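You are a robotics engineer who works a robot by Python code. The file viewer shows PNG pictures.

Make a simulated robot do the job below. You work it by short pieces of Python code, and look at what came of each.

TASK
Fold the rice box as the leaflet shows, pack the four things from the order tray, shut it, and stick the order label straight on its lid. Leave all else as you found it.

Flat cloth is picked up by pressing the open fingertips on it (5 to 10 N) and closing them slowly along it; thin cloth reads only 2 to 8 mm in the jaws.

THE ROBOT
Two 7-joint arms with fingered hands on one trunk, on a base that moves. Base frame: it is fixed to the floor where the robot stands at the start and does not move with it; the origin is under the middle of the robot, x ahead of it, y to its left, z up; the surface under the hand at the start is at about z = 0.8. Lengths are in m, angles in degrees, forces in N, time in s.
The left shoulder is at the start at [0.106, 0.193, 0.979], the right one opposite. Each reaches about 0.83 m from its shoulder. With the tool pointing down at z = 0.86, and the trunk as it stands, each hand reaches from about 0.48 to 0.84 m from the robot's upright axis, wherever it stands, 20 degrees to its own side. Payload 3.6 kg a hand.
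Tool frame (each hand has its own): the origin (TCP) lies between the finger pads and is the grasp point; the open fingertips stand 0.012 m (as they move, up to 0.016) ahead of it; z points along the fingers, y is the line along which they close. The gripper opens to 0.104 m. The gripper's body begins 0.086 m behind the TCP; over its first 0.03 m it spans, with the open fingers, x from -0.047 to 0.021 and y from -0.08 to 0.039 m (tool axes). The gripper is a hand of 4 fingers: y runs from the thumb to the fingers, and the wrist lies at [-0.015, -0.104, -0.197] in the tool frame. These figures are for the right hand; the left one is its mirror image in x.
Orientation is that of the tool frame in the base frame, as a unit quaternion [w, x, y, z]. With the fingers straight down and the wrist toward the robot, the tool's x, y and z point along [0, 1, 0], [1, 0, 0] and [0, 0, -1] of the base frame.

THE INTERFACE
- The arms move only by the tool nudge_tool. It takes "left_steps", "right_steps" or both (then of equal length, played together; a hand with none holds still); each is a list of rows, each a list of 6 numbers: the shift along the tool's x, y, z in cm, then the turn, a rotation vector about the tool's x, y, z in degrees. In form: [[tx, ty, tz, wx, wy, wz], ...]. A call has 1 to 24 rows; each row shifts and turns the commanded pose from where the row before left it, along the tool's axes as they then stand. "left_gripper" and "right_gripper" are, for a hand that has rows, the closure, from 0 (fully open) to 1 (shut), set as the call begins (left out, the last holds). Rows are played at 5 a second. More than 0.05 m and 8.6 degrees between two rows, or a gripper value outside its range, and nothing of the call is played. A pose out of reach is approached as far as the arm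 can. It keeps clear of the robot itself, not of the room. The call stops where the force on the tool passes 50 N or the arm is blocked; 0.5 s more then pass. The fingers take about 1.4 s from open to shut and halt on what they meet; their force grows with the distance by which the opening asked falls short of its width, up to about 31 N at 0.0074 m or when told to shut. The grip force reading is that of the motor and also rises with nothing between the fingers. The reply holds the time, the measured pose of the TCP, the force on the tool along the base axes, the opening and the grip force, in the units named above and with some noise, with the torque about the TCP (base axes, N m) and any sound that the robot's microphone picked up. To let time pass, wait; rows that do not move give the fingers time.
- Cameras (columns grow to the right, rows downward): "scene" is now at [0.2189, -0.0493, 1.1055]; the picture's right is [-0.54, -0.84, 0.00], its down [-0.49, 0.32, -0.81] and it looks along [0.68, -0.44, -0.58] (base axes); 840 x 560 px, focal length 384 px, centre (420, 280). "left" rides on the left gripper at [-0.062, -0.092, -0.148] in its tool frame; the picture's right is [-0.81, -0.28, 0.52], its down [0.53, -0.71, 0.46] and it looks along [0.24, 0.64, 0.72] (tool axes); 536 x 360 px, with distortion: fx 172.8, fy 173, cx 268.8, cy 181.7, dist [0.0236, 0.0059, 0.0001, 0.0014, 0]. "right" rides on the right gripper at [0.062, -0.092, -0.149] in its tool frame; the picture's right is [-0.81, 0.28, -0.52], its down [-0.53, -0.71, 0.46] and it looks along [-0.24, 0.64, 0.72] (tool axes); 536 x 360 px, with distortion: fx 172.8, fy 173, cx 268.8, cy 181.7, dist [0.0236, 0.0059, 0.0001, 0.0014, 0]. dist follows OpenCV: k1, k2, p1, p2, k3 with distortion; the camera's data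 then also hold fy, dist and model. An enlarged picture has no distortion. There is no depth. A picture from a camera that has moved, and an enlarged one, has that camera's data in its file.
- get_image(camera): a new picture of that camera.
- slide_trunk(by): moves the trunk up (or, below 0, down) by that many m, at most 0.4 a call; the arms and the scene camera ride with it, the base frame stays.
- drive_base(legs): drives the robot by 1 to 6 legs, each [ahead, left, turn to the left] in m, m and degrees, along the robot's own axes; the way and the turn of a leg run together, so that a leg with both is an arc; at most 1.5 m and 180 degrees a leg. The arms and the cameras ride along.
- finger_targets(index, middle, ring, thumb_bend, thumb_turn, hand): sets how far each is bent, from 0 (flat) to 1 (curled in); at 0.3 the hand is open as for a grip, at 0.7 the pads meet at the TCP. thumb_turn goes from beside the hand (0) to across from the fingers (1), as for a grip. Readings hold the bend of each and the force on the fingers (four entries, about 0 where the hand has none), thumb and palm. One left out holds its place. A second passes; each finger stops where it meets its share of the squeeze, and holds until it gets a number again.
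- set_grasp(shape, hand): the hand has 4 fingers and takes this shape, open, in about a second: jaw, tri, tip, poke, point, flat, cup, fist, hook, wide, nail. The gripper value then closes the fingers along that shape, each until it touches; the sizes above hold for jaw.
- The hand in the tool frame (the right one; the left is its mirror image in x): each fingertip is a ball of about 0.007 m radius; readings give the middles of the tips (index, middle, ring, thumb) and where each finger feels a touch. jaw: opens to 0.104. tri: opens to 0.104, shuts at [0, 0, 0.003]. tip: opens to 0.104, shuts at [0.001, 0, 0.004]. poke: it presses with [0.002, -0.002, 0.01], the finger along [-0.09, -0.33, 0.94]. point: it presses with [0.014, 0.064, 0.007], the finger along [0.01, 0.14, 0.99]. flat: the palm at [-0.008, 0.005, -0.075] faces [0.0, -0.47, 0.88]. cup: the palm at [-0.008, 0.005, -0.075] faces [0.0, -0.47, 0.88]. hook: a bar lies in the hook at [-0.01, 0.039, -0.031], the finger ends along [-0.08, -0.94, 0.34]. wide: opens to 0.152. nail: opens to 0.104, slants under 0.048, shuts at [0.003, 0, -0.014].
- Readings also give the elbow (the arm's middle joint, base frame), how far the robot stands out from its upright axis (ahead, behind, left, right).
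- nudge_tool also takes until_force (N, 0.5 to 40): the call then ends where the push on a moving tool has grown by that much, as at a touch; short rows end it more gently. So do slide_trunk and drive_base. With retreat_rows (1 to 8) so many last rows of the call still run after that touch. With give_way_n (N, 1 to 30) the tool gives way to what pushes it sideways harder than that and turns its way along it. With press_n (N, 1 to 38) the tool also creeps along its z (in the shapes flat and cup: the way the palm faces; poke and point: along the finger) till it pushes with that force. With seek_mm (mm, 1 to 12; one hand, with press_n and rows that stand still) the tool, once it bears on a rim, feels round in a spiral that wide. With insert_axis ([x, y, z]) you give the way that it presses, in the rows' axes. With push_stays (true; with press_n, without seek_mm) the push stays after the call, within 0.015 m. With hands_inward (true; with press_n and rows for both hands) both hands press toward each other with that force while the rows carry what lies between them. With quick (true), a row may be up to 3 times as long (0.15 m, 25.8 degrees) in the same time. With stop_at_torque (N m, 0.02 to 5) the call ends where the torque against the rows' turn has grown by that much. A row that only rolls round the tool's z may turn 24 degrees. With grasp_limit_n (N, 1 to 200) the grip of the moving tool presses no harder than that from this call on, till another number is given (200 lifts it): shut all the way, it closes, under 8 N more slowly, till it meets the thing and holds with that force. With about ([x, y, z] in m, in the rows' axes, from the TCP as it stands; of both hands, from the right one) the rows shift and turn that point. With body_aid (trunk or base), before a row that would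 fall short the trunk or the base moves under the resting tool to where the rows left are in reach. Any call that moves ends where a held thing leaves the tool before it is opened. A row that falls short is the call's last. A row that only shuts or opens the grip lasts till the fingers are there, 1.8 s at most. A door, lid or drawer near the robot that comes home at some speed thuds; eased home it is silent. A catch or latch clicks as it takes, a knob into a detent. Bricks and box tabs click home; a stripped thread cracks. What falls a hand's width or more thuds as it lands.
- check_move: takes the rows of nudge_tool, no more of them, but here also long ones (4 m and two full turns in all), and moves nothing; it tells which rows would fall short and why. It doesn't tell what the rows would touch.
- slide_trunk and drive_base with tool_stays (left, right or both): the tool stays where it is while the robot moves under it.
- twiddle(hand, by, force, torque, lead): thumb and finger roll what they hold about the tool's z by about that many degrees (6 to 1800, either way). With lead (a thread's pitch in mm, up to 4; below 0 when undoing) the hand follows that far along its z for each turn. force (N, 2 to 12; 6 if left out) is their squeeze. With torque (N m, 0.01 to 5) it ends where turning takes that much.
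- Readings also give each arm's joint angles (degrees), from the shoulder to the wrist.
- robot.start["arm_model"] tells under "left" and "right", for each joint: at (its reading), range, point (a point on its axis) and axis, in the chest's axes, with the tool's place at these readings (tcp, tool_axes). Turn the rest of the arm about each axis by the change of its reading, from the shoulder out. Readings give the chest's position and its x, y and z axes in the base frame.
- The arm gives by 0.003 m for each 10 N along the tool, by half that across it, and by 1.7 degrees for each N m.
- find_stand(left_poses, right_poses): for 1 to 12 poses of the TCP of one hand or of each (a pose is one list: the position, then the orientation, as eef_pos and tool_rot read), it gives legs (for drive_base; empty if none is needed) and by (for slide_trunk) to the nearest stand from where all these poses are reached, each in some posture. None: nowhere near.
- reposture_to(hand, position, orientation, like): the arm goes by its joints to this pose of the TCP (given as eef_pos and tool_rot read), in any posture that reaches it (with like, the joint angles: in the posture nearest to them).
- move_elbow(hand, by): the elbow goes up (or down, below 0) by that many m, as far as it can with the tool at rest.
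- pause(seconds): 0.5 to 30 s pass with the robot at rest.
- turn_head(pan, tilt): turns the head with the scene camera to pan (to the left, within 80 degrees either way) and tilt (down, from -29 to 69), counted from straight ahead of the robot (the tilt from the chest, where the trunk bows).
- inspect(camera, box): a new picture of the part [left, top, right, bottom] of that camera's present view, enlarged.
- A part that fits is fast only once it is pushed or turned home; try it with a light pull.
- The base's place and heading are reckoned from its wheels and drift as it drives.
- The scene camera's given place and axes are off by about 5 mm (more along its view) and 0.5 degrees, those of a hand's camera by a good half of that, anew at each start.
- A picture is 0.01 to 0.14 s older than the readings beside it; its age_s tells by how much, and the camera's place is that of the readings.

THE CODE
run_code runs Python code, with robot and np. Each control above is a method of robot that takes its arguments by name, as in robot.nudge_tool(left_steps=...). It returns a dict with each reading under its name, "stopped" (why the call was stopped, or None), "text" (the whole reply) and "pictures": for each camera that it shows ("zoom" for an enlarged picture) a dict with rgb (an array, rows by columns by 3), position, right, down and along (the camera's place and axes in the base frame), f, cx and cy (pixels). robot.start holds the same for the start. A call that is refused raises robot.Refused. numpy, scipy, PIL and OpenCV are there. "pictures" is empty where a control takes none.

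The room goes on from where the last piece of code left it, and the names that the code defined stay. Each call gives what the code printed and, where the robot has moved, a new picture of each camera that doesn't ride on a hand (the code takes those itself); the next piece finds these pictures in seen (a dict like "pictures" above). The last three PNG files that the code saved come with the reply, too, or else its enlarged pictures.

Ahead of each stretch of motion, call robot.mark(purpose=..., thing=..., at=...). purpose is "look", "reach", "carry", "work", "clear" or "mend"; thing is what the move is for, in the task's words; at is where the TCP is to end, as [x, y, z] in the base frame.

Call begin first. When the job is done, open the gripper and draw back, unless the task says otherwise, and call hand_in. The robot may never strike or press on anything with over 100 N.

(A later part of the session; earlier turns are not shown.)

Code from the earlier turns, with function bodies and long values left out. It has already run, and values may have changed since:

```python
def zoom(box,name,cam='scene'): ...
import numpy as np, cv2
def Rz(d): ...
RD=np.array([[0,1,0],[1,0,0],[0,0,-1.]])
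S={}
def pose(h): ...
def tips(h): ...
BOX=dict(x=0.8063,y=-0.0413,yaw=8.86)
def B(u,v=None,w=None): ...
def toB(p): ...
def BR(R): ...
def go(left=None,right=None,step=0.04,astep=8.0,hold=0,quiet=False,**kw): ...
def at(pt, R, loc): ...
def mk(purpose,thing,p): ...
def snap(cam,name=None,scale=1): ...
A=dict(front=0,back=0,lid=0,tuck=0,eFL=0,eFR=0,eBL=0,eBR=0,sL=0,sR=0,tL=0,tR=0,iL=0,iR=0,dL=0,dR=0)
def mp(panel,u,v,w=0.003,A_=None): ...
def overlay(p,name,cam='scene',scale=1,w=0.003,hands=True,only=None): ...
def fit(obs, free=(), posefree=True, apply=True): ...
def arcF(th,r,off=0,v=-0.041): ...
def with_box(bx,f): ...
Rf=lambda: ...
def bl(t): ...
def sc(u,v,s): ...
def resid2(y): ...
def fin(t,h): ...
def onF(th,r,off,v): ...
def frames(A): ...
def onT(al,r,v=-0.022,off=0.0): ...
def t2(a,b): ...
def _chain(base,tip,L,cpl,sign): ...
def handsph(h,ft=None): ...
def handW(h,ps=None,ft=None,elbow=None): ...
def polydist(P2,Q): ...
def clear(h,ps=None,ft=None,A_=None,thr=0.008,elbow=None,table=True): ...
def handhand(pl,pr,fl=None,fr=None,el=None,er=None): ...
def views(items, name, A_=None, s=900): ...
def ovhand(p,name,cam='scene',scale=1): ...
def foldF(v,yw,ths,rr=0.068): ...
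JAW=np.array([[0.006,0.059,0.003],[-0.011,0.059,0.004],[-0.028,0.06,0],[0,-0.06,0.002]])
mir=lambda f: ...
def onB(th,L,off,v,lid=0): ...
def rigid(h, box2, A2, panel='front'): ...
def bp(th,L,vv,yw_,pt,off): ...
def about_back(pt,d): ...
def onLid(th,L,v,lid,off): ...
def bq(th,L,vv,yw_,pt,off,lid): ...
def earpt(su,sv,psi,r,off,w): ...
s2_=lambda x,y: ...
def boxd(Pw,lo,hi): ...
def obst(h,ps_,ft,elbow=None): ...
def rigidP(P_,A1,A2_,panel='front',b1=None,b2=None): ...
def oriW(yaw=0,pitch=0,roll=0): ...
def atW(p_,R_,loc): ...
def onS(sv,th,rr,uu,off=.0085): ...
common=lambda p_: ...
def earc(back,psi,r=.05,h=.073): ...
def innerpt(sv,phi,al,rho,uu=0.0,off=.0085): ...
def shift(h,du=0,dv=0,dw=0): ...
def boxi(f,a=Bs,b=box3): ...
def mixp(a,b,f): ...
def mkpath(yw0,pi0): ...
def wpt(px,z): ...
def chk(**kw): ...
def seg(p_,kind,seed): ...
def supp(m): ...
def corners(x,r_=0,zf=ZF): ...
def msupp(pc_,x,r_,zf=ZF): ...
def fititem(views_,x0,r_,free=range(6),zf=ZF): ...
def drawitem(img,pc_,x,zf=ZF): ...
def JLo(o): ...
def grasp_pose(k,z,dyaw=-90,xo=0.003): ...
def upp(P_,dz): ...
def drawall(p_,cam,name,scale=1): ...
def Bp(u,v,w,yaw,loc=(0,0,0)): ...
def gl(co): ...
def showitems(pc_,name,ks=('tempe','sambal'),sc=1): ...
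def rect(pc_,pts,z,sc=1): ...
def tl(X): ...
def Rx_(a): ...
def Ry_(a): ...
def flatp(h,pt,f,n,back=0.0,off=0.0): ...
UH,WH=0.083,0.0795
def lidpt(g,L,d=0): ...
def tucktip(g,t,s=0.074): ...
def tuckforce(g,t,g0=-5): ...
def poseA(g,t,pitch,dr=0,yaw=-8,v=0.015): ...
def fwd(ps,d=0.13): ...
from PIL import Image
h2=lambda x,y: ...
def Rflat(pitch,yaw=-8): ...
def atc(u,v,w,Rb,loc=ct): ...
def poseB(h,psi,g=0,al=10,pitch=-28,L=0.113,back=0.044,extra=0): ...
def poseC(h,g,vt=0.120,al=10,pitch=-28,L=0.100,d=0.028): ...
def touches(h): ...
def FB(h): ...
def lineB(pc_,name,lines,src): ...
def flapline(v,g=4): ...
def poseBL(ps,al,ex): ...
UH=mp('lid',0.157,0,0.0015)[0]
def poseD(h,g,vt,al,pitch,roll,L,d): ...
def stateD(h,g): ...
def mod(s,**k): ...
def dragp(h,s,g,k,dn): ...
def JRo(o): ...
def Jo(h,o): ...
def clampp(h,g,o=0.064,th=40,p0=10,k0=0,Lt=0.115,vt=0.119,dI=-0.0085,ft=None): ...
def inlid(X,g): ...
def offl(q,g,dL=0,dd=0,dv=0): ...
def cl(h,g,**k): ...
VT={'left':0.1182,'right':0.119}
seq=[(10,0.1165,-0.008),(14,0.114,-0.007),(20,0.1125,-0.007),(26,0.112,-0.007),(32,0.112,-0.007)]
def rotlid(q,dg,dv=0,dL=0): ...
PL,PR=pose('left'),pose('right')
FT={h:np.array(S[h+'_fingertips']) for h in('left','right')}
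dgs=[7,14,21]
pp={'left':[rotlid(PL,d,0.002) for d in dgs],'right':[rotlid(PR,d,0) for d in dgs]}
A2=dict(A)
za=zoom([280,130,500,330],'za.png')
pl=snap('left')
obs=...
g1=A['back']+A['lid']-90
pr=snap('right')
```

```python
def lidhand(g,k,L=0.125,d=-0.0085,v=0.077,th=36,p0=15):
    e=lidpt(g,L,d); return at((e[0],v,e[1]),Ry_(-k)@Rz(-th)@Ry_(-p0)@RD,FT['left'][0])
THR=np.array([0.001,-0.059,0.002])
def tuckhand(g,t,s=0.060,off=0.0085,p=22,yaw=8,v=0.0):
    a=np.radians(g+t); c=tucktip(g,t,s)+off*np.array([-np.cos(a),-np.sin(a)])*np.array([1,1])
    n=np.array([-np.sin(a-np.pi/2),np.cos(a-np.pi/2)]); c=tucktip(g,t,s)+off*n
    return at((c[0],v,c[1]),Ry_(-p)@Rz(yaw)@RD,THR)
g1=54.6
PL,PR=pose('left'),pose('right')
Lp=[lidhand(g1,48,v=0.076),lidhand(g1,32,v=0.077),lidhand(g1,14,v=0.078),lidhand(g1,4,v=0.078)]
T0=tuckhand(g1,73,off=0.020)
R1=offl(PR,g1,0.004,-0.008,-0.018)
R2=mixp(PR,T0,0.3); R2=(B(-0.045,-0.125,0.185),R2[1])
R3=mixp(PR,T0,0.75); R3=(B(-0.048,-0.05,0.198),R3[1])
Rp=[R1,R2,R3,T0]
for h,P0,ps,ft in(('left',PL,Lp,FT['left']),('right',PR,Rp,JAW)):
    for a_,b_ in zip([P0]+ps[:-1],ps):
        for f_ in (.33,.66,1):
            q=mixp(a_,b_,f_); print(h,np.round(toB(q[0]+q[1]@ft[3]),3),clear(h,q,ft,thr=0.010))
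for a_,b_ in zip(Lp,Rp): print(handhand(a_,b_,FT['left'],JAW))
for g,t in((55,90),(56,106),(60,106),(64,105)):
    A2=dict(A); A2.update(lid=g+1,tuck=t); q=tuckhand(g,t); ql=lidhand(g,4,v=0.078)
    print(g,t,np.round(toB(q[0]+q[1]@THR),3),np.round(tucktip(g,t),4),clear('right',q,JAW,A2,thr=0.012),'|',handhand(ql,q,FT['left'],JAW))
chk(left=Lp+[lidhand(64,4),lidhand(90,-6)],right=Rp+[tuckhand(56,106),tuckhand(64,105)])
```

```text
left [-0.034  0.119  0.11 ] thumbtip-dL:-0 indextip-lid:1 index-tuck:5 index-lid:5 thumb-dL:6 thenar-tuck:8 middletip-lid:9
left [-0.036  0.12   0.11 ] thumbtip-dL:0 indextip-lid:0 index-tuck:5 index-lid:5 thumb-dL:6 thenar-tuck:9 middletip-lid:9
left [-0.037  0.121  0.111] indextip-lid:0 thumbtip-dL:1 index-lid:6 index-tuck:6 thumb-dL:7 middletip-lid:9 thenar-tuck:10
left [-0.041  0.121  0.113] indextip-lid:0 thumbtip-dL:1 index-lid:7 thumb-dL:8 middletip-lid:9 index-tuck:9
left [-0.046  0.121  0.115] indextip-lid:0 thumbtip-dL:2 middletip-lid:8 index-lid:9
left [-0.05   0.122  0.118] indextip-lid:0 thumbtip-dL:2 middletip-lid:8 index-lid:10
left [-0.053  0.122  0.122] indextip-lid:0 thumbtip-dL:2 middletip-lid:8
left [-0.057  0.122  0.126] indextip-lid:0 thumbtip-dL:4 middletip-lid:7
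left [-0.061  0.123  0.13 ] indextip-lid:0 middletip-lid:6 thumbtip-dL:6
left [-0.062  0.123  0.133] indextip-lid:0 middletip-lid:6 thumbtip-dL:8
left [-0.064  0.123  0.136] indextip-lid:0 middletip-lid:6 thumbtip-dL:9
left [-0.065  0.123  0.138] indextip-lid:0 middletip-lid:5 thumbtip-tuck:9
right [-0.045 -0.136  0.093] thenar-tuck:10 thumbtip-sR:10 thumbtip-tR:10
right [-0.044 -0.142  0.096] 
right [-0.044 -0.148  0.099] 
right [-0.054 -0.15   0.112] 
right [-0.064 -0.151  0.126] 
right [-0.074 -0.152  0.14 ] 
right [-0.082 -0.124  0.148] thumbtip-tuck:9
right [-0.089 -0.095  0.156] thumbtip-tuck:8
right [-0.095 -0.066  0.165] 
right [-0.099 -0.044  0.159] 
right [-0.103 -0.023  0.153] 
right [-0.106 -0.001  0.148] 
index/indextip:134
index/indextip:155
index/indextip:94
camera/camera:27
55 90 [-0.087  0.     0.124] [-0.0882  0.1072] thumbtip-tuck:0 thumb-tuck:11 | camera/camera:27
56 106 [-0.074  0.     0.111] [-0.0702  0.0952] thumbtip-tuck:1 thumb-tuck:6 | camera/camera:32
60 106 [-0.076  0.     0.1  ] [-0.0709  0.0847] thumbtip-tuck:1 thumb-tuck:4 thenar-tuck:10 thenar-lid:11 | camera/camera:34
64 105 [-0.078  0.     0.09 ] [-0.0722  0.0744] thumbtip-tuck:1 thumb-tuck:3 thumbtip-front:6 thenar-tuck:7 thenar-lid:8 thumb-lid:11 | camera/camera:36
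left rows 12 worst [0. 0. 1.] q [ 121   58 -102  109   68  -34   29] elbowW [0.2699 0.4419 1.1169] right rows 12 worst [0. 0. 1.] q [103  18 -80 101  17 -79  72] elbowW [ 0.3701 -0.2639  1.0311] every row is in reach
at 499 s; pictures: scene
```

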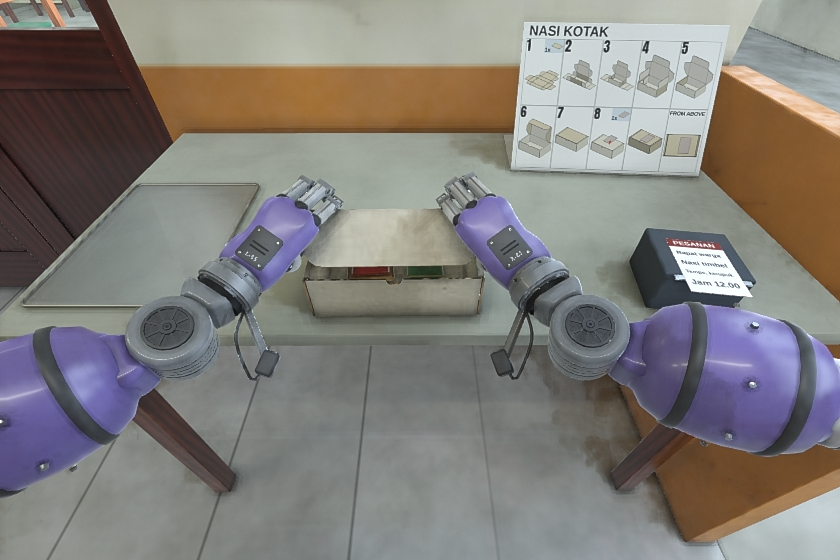

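```python
TK=dict(p=27,yaw=13)
Lp=[lidhand(g1,48,v=0.076,th=38),lidhand(g1,32,v=0.077,th=41),lidhand(g1,14,v=0.078,th=44),lidhand(g1,4,v=0.078,th=45)]
T0=tuckhand(g1,73,off=0.018,**TK)
R2=mixp(PR,T0,0.3); R2=(B(-0.045,-0.128,0.19),R2[1])
R3=mixp(PR,T0,0.75); R3=(B(-0.048,-0.05,0.205),R3[1])
Rp=[R1,R2,R3,T0]
for a_,b_ in zip([PR]+Rp[:-1],Rp):
    for f_ in (.33,.66,1):
        q=mixp(a_,b_,f_); print(clear('right',q,JAW,thr=0.010),end=';')
for a_,b_ in zip(Lp,Rp): print(handhand(a_,b_,FT['left'],JAW))
ok=True
for g,t in((55,90),(56,106),(64,105)):
    A2=dict(A); A2.update(lid=g+1,tuck=t); q=tuckhand(g,t,**TK); ql=lidhand(g,4,v=0.078,th=45)
    print(clear('right',q,JAW,A2,thr=0.012),'|',handhand(ql,q,FT['left'],JAW))
mk('reach',"lid's tuck flap",T0)
r=go(left=Lp,right=Rp,left_gripper=0.5,right_gripper=0.0,step=0.03,astep=6)
for h in('left','right'): print(S[h+'_fingertips'],[inlid(t,g1).tolist() for t in tips(h)],touches(h),FB(h))
za=zoom([280,130,500,330],'za.png'); overlay(za,'za2.png','scene',1)
pl=snap('left'); overlay(pl,'l.png','left',2)
```

```text
thenar-tuck:10 thumbtip-sR:10 thumbtip-tR:10;;;;;;;thumbtip-tuck:10;;;;thumbtip-tuck:10;index/indextip:134
index/indextip:157
index/indextip:93
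index/index:29
thumbtip-tuck:0 | index/index:28
thumbtip-tuck:1 thumb-tuck:8 | index/index:29
thumbtip-tuck:1 thumb-tuck:5 thumbtip-front:6 | index/index:30
t 501.5 stopped: None
  left B [-0.0379  0.1051  0.1536] err 0.0020 0.4 F [0.7 0.6 1.7] ff [1.9, 0.0, 0.0, 0.1, 0.0, 0.0] open 0.0514 q [ 146   55 -125  105   92  -17    6]
  right B [-0.0535  0.0134  0.1751] err 0.0014 0.2 F [ 0.7 -0.8  0.6] ff [0.0, 0.1, 0.0, 0.0, 0.0, 0.0] open 0.0982 q [108  20 -79 111  18 -85  69]
  extra {'left_touch': [[-0.0078, 0.0278, 0.0073], None, None, None], "left joints allow a turn about the tool's z of": [0.0, 0.0], "right joints allow a turn about the tool's z of": [110.0, -220.0]}
[[-0.0061, 0.0322, 0.004], [0.0105, 0.0329, 0.0044], [0.0274, 0.027, -0.0007], [0.0018, -0.0348, 0.0031]] [[0.128, -0.0072, 0.0782], [0.1184, -0.0148, 0.0894], [0.1152, -0.0218, 0.1064], [0.1486, 0.0315, 0.1295]] [[-0.0231, 0.0794, 0.1549], None, None, None] [-0.7 -0.6 -1.7]
[[0.0059, 0.0597, 0.0033], [-0.0108, 0.0592, 0.0043], [-0.0286, 0.0588, 0.001], [0.0003, -0.0612, 0.0014]] [[0.1352, -0.0493, 0.0325], [0.1328, -0.0517, 0.0161], [0.134, -0.0564, -0.0014], [0.1909, 0.0532, 0.0001]] [None, None, None, None] [-0.7  0.8 -0.6]
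at 501 s; pictures: scene, za.png, za2.png, l.png
```

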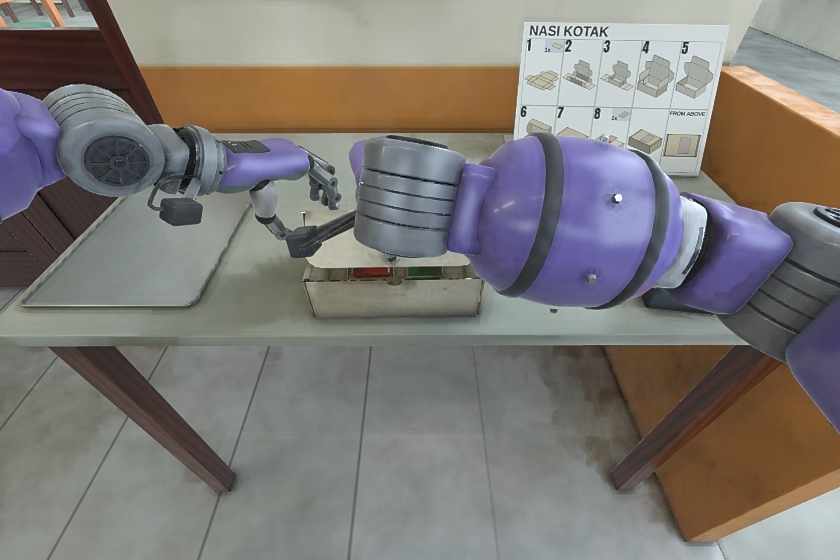

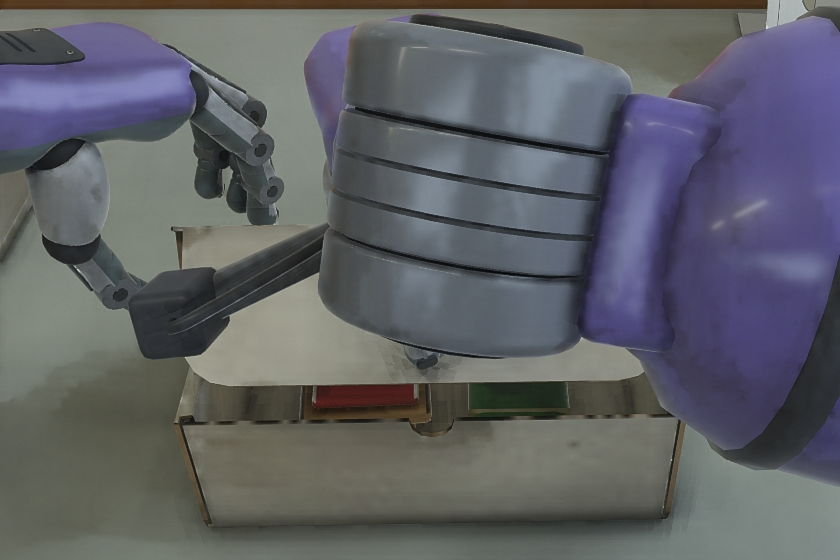

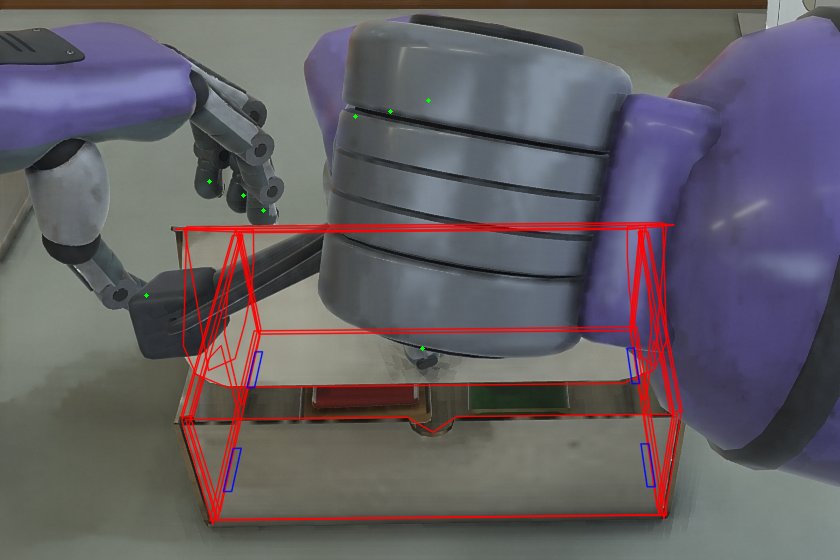

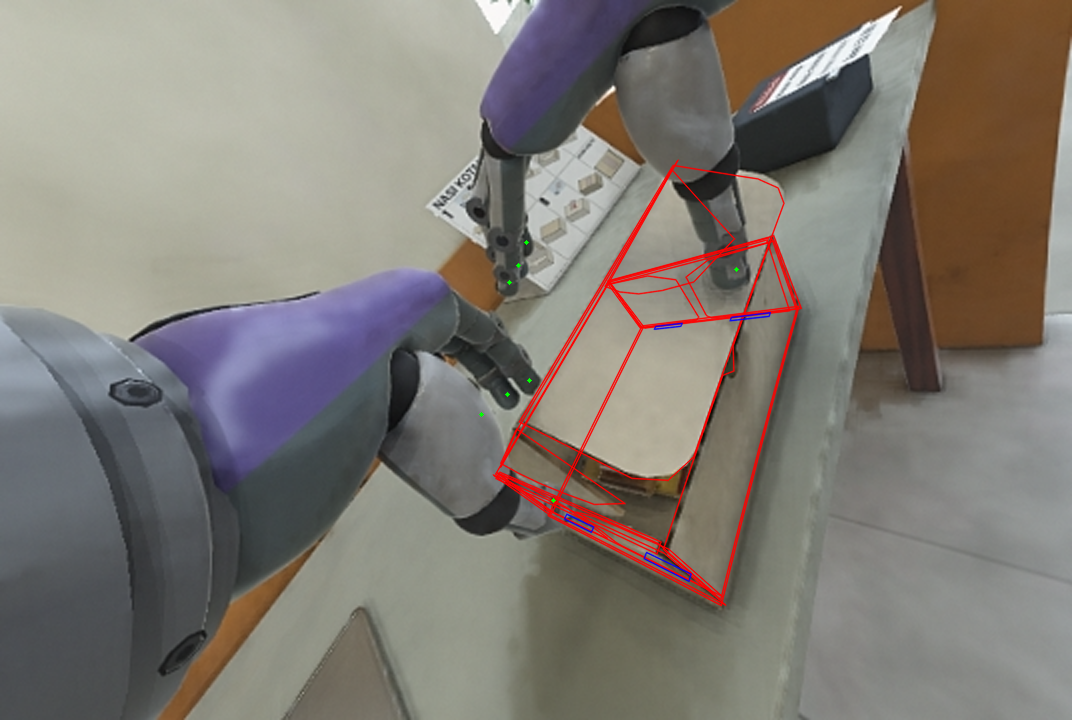

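```python
d_=Rz(BOX['yaw'])@np.array([-0.0015,0.001,0]); BOX['x']+=d_[0]; BOX['y']+=d_[1]
THR=np.array(S['right_fingertips'][3]); FT['left']=np.array(S['left_fingertips'])
st=inlid(tips('left')[0],55); print(st)
def lh(g,k=4,**kw):
    d=dict(L=st[0],d=st[1],v=st[2],th=45); d.update(kw); return lidhand(g,k,**d)
Rp=[tuckhand(g,t,off=o,**TK) for g,t,o in [(55,73,0.009),(55,82,0.008),(55.5,91,0.007),(56.5,99,0.006),(58,107,0.0055)]]
Lp=[lh(g) for g in (55,55,55.5,56.5,58)]
mk('work',"lid's tuck flap",Rp[-1])
r=go(left=Lp,right=Rp,step=0.008)
for h in('left','right'): print(S[h+'_fingertips'],touches(h),FB(h))
A.update(lid=59,tuck=106)
za=zoom([280,190,500,330],'za.png'); overlay(za,'za2.png','scene',1)
zl=zoom([230,110,430,330],'zl0.png','left'); overlay(zl,'zl.png','left',2)
```

```text
[ 0.1267 -0.0089  0.0772]
t 504.0 stopped: None
  left B [-0.0418  0.1044  0.1461] err 0.0027 0.5 F [0.9 0.5 1. ] ff [0.7, 0.1, 0.1, 0.1, 0.0, 0.1] open 0.0521 q [ 143   56 -122  105   92  -19    5]
  right B [-0.0179  0.013   0.1344] err 0.0017 0.1 F [-2.8 -0.8  1.4] ff [0.0, 0.0, 0.0, 0.0, 2.6, 0.0] open 0.0989 q [105  19 -81 103  15 -77  69]
  extra {'left_touch': [[-0.0091, 0.0296, 0.009], None, None, None], 'right_touch': [None, None, None, [-0.0012, -0.0562, 0.0058]], "left joints allow a turn about the tool's z of": [0.0, 0.0], "right joints allow a turn about the tool's z of": [140.0, -160.0]}
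[[-0.005, 0.0333, 0.0033], [0.0105, 0.0329, 0.0044], [0.0282, 0.0341, -0.0006], [0.0018, -0.0348, 0.0031]] [[-0.0265, 0.076, 0.1462], None, None, None] [-0.9 -0.5 -1. ]
[[0.0059, 0.0597, 0.0033], [-0.0108, 0.0592, 0.0043], [-0.0286, 0.0588, 0.001], [0.0003, -0.0612, 0.0014]] [None, None, None, [-0.0638, -0.0008, 0.1045]] [ 2.8  0.8 -1.4]
at 504 s; pictures: scene, za2.png, zl0.png, zl.png
```

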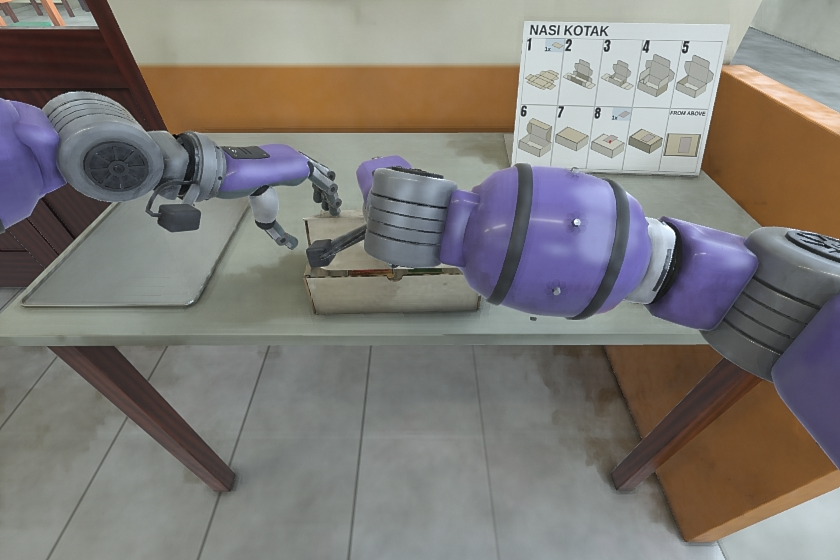

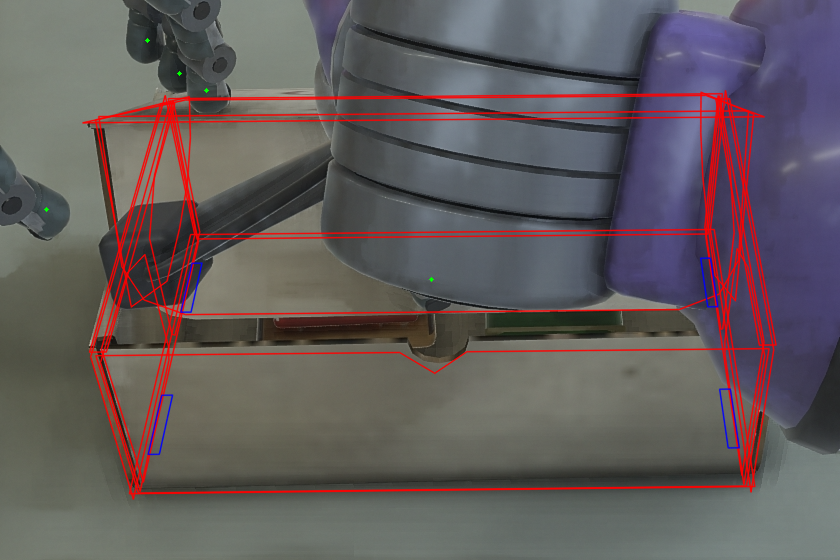

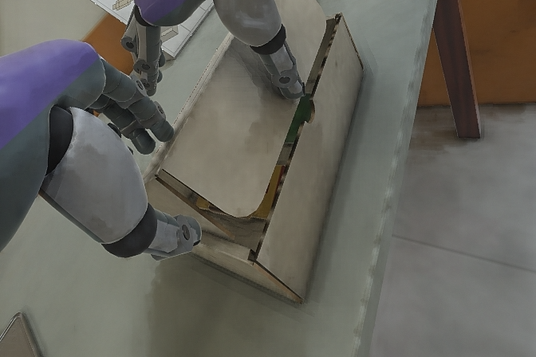

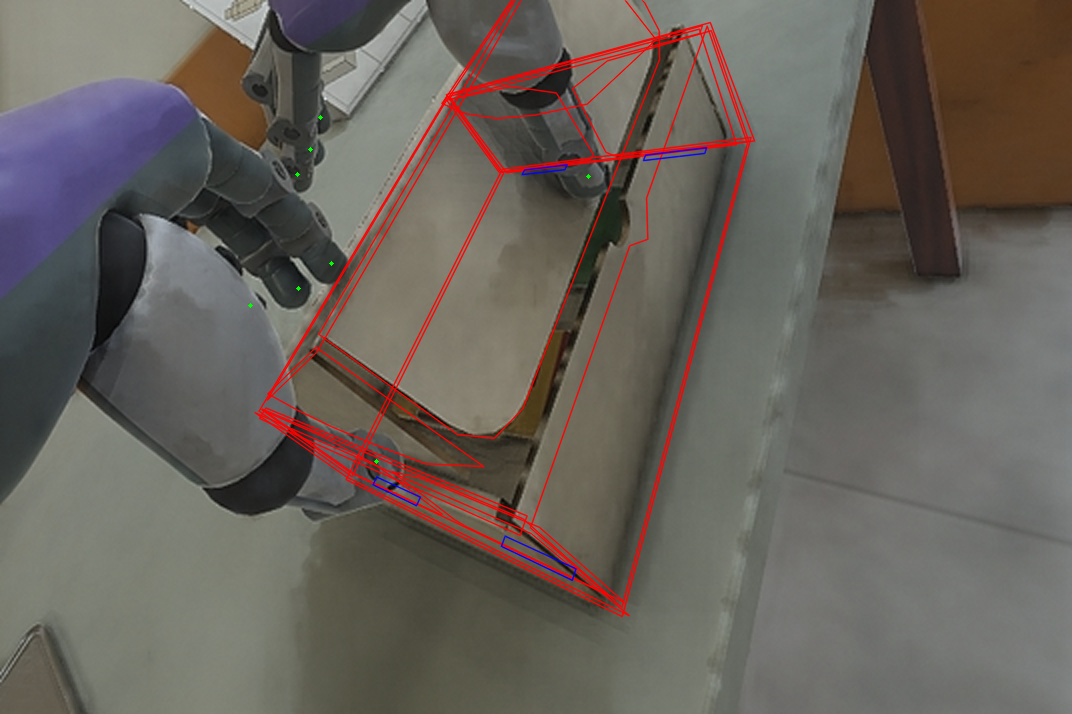

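```python
obs=[(za,'scene',('sL',-0.0805,0.123,0.0015),(134,486)),(za,'scene',('sR',-0.0805,-0.123,0.0015),(758,477)),
(za,'scene',('sL',-0.0805,0.2015,0.0015),(91,346)),(za,'scene',('tuck',0.384,0.088,0.0),(187,318)),(za,'scene',('lid',0.311,0.113,0.0),(90,124)),
(zl,'left',('sL',-0.0805,0.2015,0.0015),h2(510,520)),(zl,'left',('sR',-0.0805,-0.2015,0.0015),h2(680,28)),(zl,'left',('sR',-0.0805,-0.123,0.0015),h2(727,139)),(zl,'left',('sL',-0.0805,0.123,0.0015),h2(613,607)),
(zl,'left',('tuck',0.384,0.088,0.0),h2(527,398)),(zl,'left',('lid',0.311,0.113,0.0),h2(311,350))]
fit(obs,free=('lid','tuck'),posefree=True)
print(A['back']+A['lid']-90, mp('tuck',0.385,0,0.0), touches('right'))
z3=zoom([310,190,380,270],'z3.png','left'); im=Image.open('z3.png'); im.resize((im.width*2,im.height*2),Image.LANCZOS).save('z3.png')
overlay(zl,'zl.png','left',2)
pr=snap('right','r.png',2)
```

```text
fit [  0.6883   0.0344 -22.3499] {'lid': np.float64(61.0), 'tuck': np.float64(102.6)} res mm [1.  4.1 1.3 1.4 2.1 2.  2.  0.7 0.7 3.  0.1]
59.95458556265697 [-0.0766  0.      0.0864] [None, None, None, [-0.073, 0.0007, 0.1045]]
at 504 s; pictures: z3.png, zl.png, r.png
```

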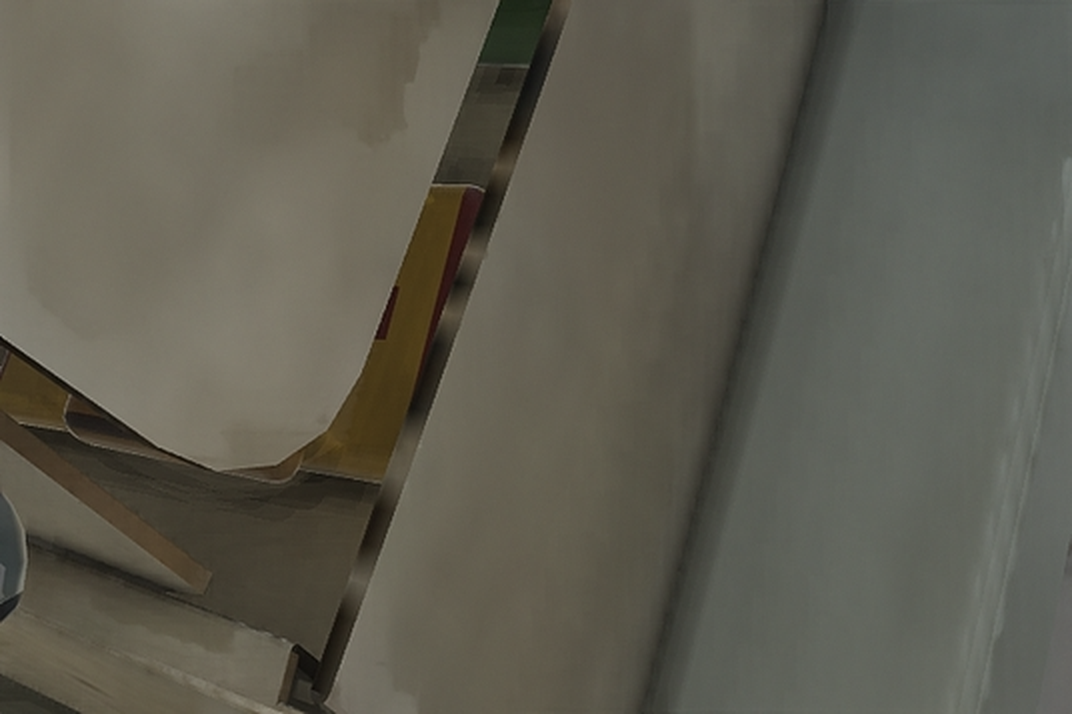

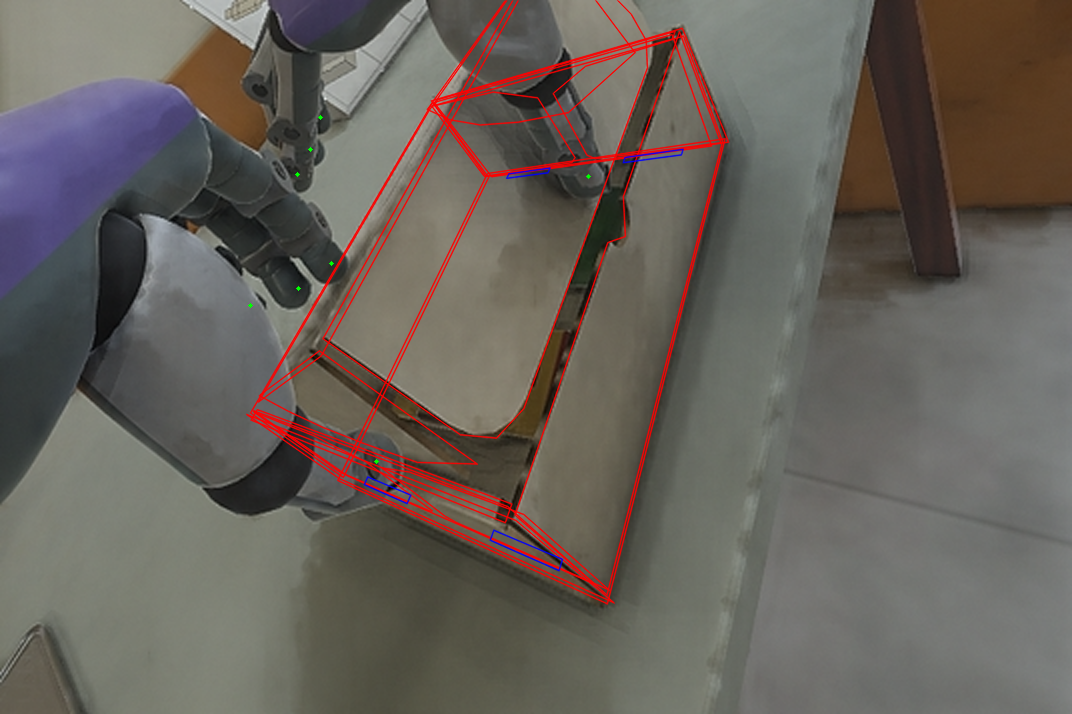

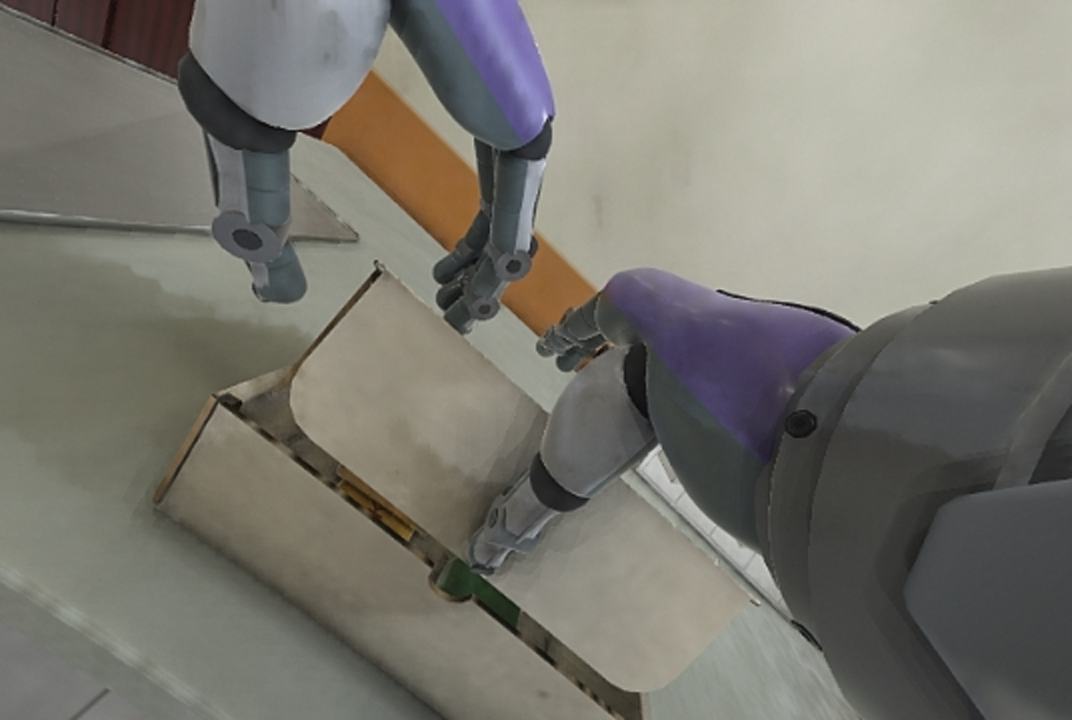

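```python
g2=60
PR=pose('right'); PL=pose('left')
def arcmove(q,pt,dg,extra=(0,0,0)):
    c=B(UH,0,WH); Rw=Rz(BOX['yaw'])@Ry_(-dg)@Rz(-BOX['yaw'])
    return (q[0]+(c+Rw@(pt-c)-pt)+Rz(BOX['yaw'])@np.array(extra,float),q[1])
tl_,tr_=tips('left')[0],tips('right')[3]
Lp=[arcmove(PL,tl_,d) for d in (1.2,3,6.5)]
Rp=[arcmove(PR,tr_,d,(e,0,0)) for d,e in ((0.8,0.002),(2.6,0.0035),(5.5,0.0035))]
mk('work',"lid",Lp[-1])
r=go(left=Lp,right=Rp,step=0.004)
for h in('left','right'): print(touches(h),FB(h))
zl=zoom([230,110,430,330],'zl0.png','left'); im=Image.open('zl0.png'); im.resize((im.width*2,im.height*2),Image.LANCZOS).save('zl0.png')
pr=snap('right','r.png',2)
```

```text
t 505.6 stopped: None
  left B [-0.0543  0.1054  0.1345] err 0.0020 0.4 F [2.3 0.3 2.8] ff [3.2, 0.0, 0.1, 0.0, 0.0, 0.0] open 0.0524 q [ 142   57 -123  107   84  -18   11]
  right B [-0.0269  0.0134  0.1176] err 0.0023 0.1 F [-2.4  0.3  0.5] ff [0.0, 0.1, 0.0, 0.1, 1.7, 0.0] open 0.0947 q [103  19 -82 102  13 -75  70]
  extra {'left_touch': [[-0.0085, 0.0356, 0.0106], None, None, None], 'right_touch': [None, None, None, [-0.0001, -0.0516, 0.0056]], "left joints allow a turn about the tool's z of": [0.0, 0.0], "right joints allow a turn about the tool's z of": [90.0, -60.0]}
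[[-0.035, 0.0726, 0.135], None, None, None] [-2.3 -0.3 -2.8]
[None, None, None, [-0.0694, 0.0029, 0.0898]] [ 2.4 -0.3 -0.5]
at 506 s; pictures: scene, zl0.png, r.png
```

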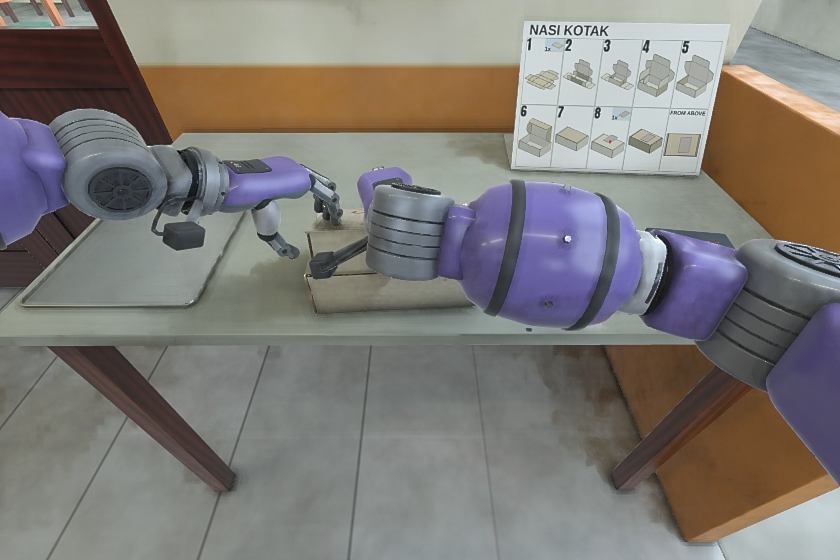

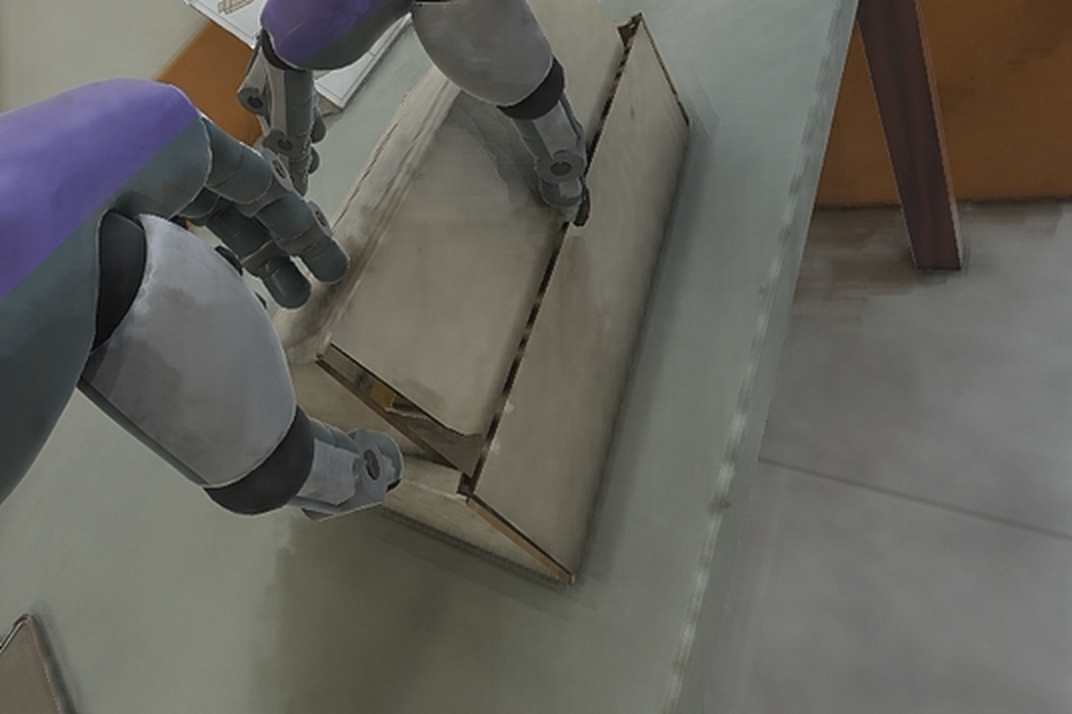

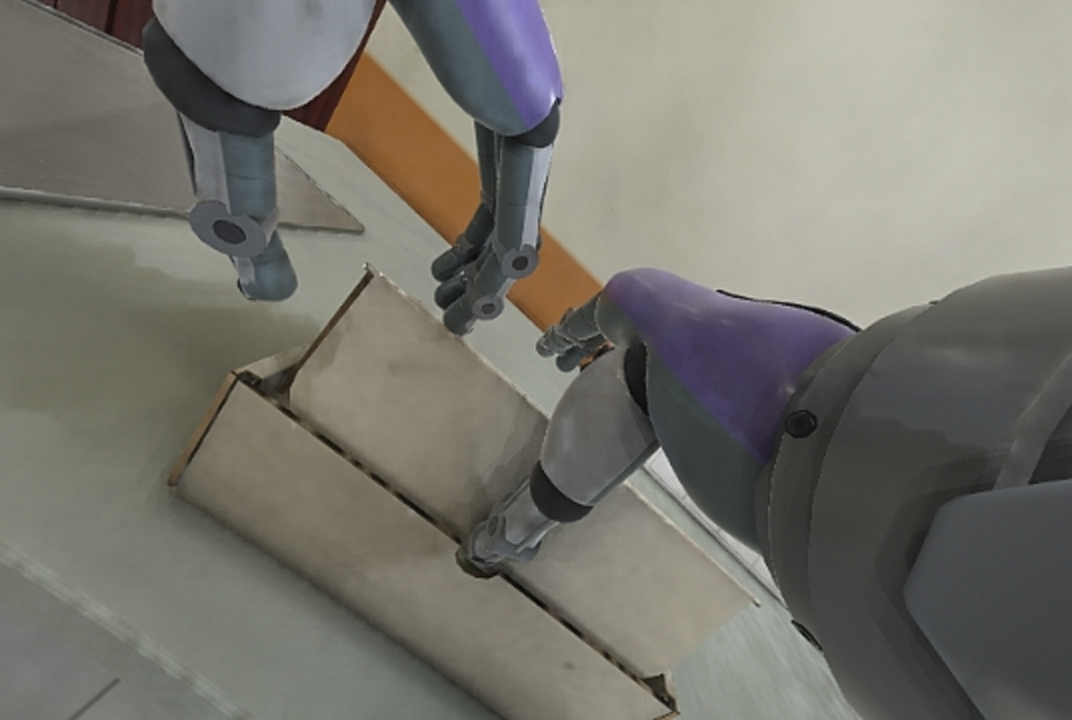

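```python
PR=pose('right'); PL=pose('left'); FT['left']=np.array(S['left_fingertips'])
t0=toB(tips('left')[0]); print(t0)
def lhw(w,u,p0,k): return at((u,t0[1],w),Ry_(-k)@Rz(-46)@Ry_(-p0)@RD,FT['left'][0])
Lp=[lhw(t0[2]-0.004,t0[0]-0.001,14,4),lhw(0.125,t0[0]-0.003,8,3),lhw(0.108,t0[0]-0.004,0,1),lhw(0.0925,t0[0]-0.004,-7,0)]
Rp=[shift('right',-0.012,0,0.006),shift('right',-0.03,-0.015,0.035),shift('right',-0.045,-0.09,0.055),shift('right',-0.055,-0.19,0.06)]
for q,q2,g in zip(Lp,Rp,(67,73,81,88)):
    A2=dict(A); A2.update(lid=g+1,tuck=103-(g-62)*0.45)
    print(np.round([toB(q[0]+q[1]@t) for t in FT['left']],3).tolist(),clear('left',q,FT['left'],A2,thr=0.008),'|',clear('right',q2,JAW,A2,thr=0.008),obst('right',q2,JAW))
chk(left=Lp,right=Rp)
r=go(left=Lp,right=Rp,step=0.025,astep=3.5)
for h in('left','right'): print(touches(h),FB(h))
print(np.round([toB(t) for t in tips('left')],4))
za=zoom([280,190,500,330],'za.png')
zl=zoom([230,110,430,330],'zl0.png','left'); im=Image.open('zl0.png'); im.resize((im.width*2,im.height*2),Image.LANCZOS).save('zl0.png')
```

```text
[-0.0352  0.0768  0.1414]
[[-0.036, 0.077, 0.137], [-0.026, 0.089, 0.137], [-0.013, 0.101, 0.143], [-0.077, 0.129, 0.119]] indextip-lid:-1 middletip-lid:3 |  
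[[-0.038, 0.077, 0.125], [-0.028, 0.089, 0.125], [-0.015, 0.101, 0.13], [-0.08, 0.13, 0.114]] indextip-lid:0 middletip-lid:3 |  
[[-0.039, 0.077, 0.108], [-0.029, 0.089, 0.107], [-0.015, 0.1, 0.113], [-0.082, 0.13, 0.108]] indextip-lid:1 middletip-lid:2 |  
[[-0.039, 0.077, 0.093], [-0.029, 0.089, 0.092], [-0.015, 0.1, 0.097], [-0.082, 0.13, 0.101]] middletip-lid:0 indextip-lid:0 ringtip-lid:5 |  
left rows 7 worst [0. 0. 0.] q [ 142   42 -123   93  104  -41    2] elbowW [0.3182 0.3814 1.1954] right rows 7 worst [0. 0. 6.] q [105  56 -73 127  27 -67  61] elbowW [ 0.2683 -0.4378  1.0725] every row is in reach 
t 511.6 stopped: None
  left B [-0.0589  0.104   0.0997] err 0.0011 0.2 F [-0.2 -0.7  1.5] ff [1.5, 0.0, 0.0, 0.0, 0.0, 0.0] open 0.0525 q [ 140   42 -120   93  102  -43    2]
  right B [-0.0807 -0.1756  0.1779] err 0.0016 0.2 F [ 0.1  0.1 -0.4] ff [0.0, 0.0, 0.0, 0.0, 0.1, 0.0] open 0.0992 q [105  56 -74 127  28 -66  62]
  extra {'left_touch': [[-0.0097, 0.036, 0.0121], None, None, None], "left joints allow a turn about the tool's z of": [80.0, -170.0], "right joints allow a turn about the tool's z of": [110.0, -220.0]}
[[-0.0422, 0.0726, 0.0832], None, None, None] [ 0.2  0.7 -1.5]
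[None, None, None, None] [-0.1 -0.1  0.4]
[[-0.0395  0.0758  0.0919]
 [-0.0291  0.0881  0.0912]
 [-0.0151  0.099   0.096 ]
 [-0.082   0.1291  0.1009]]
at 512 s; pictures: scene, za.png, zl0.png
```

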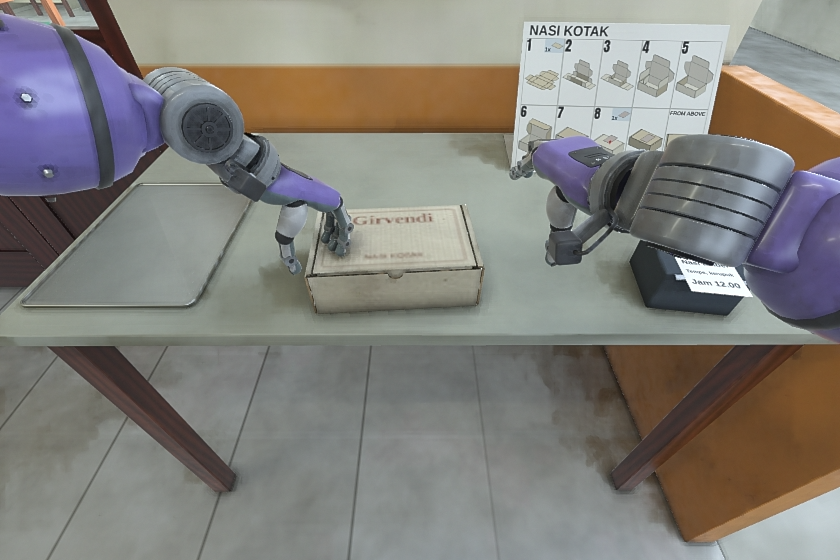

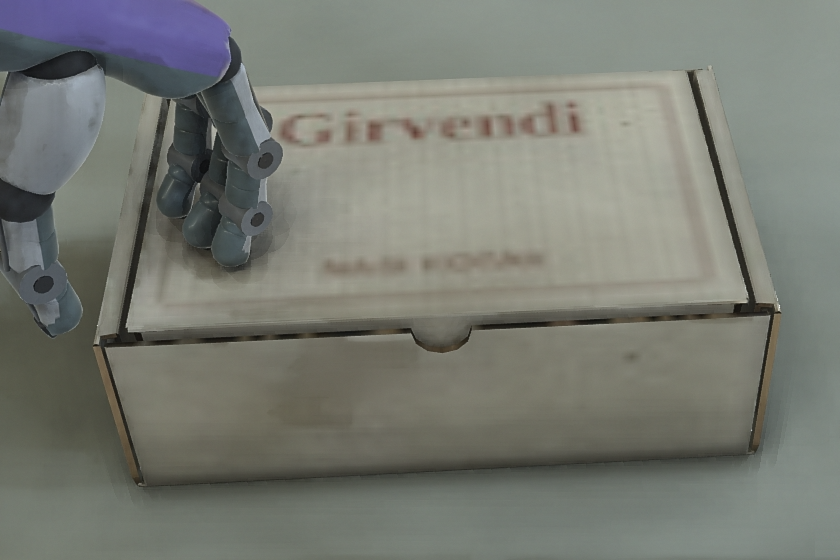

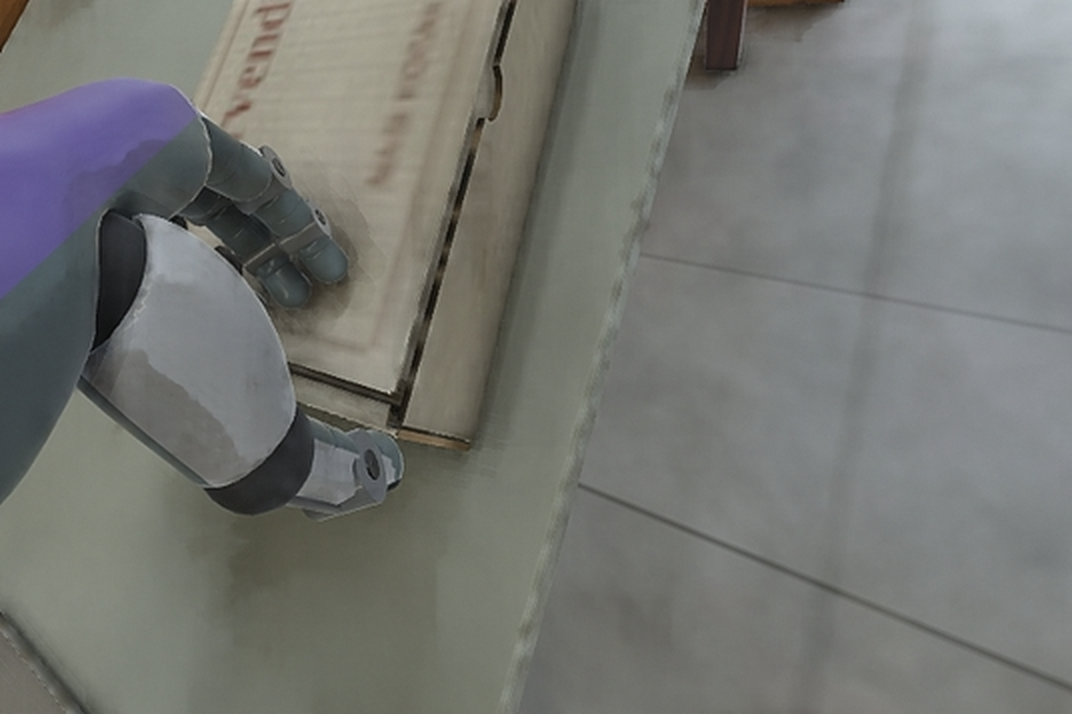

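```python
PL=pose('left')
r=go(left=[upp(PL,-0.014)],until_force=9)
print(r.get('heard'),touches('left'),FB('left'),np.round([toB(t) for t in tips('left')],4))
za=zoom([280,190,500,330],'za.png')
zl=zoom([230,110,430,330],'zl0.png','left'); im=Image.open('zl0.png'); im.resize((im.width*2,im.height*2),Image.LANCZOS).save('zl0.png')
```

```text
t 512.9 stopped: stopped in row 1 (left hand): the force on the tool changed by as much as was asked; the commanded pose now lies on the row's line, as far along as the tool got
  left B [-0.0582  0.1032  0.0943] err 0.0087 0.3 F [ 0.1 -0.2  2.4] ff [0.6, 1.2, 0.1, 0.0, 0.0, 0.0] open 0.0517 q [ 139   42 -120   93  101  -42    3]
  extra {'left_touch': [[-0.0096, 0.0354, 0.0116], [0.0134, 0.0316, 0.0121], None, None], "left joints allow a turn about the tool's z of": [90.0, -170.0], 'stopped in row 1 (left hand)': "the force on the tool changed by as much as was asked; the commanded pose now lies on the row's line, as far along as the tool got"}
None [[-0.0417, 0.0722, 0.0785], [-0.0278, 0.0909, 0.0785], None, None] [-0.1  0.2 -2.4] [[-0.0397  0.0756  0.0861]
 [-0.0283  0.0873  0.086 ]
 [-0.0143  0.0982  0.0909]
 [-0.0812  0.1284  0.0954]]
at 513 s; pictures: scene, za.png, zl0.png
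```

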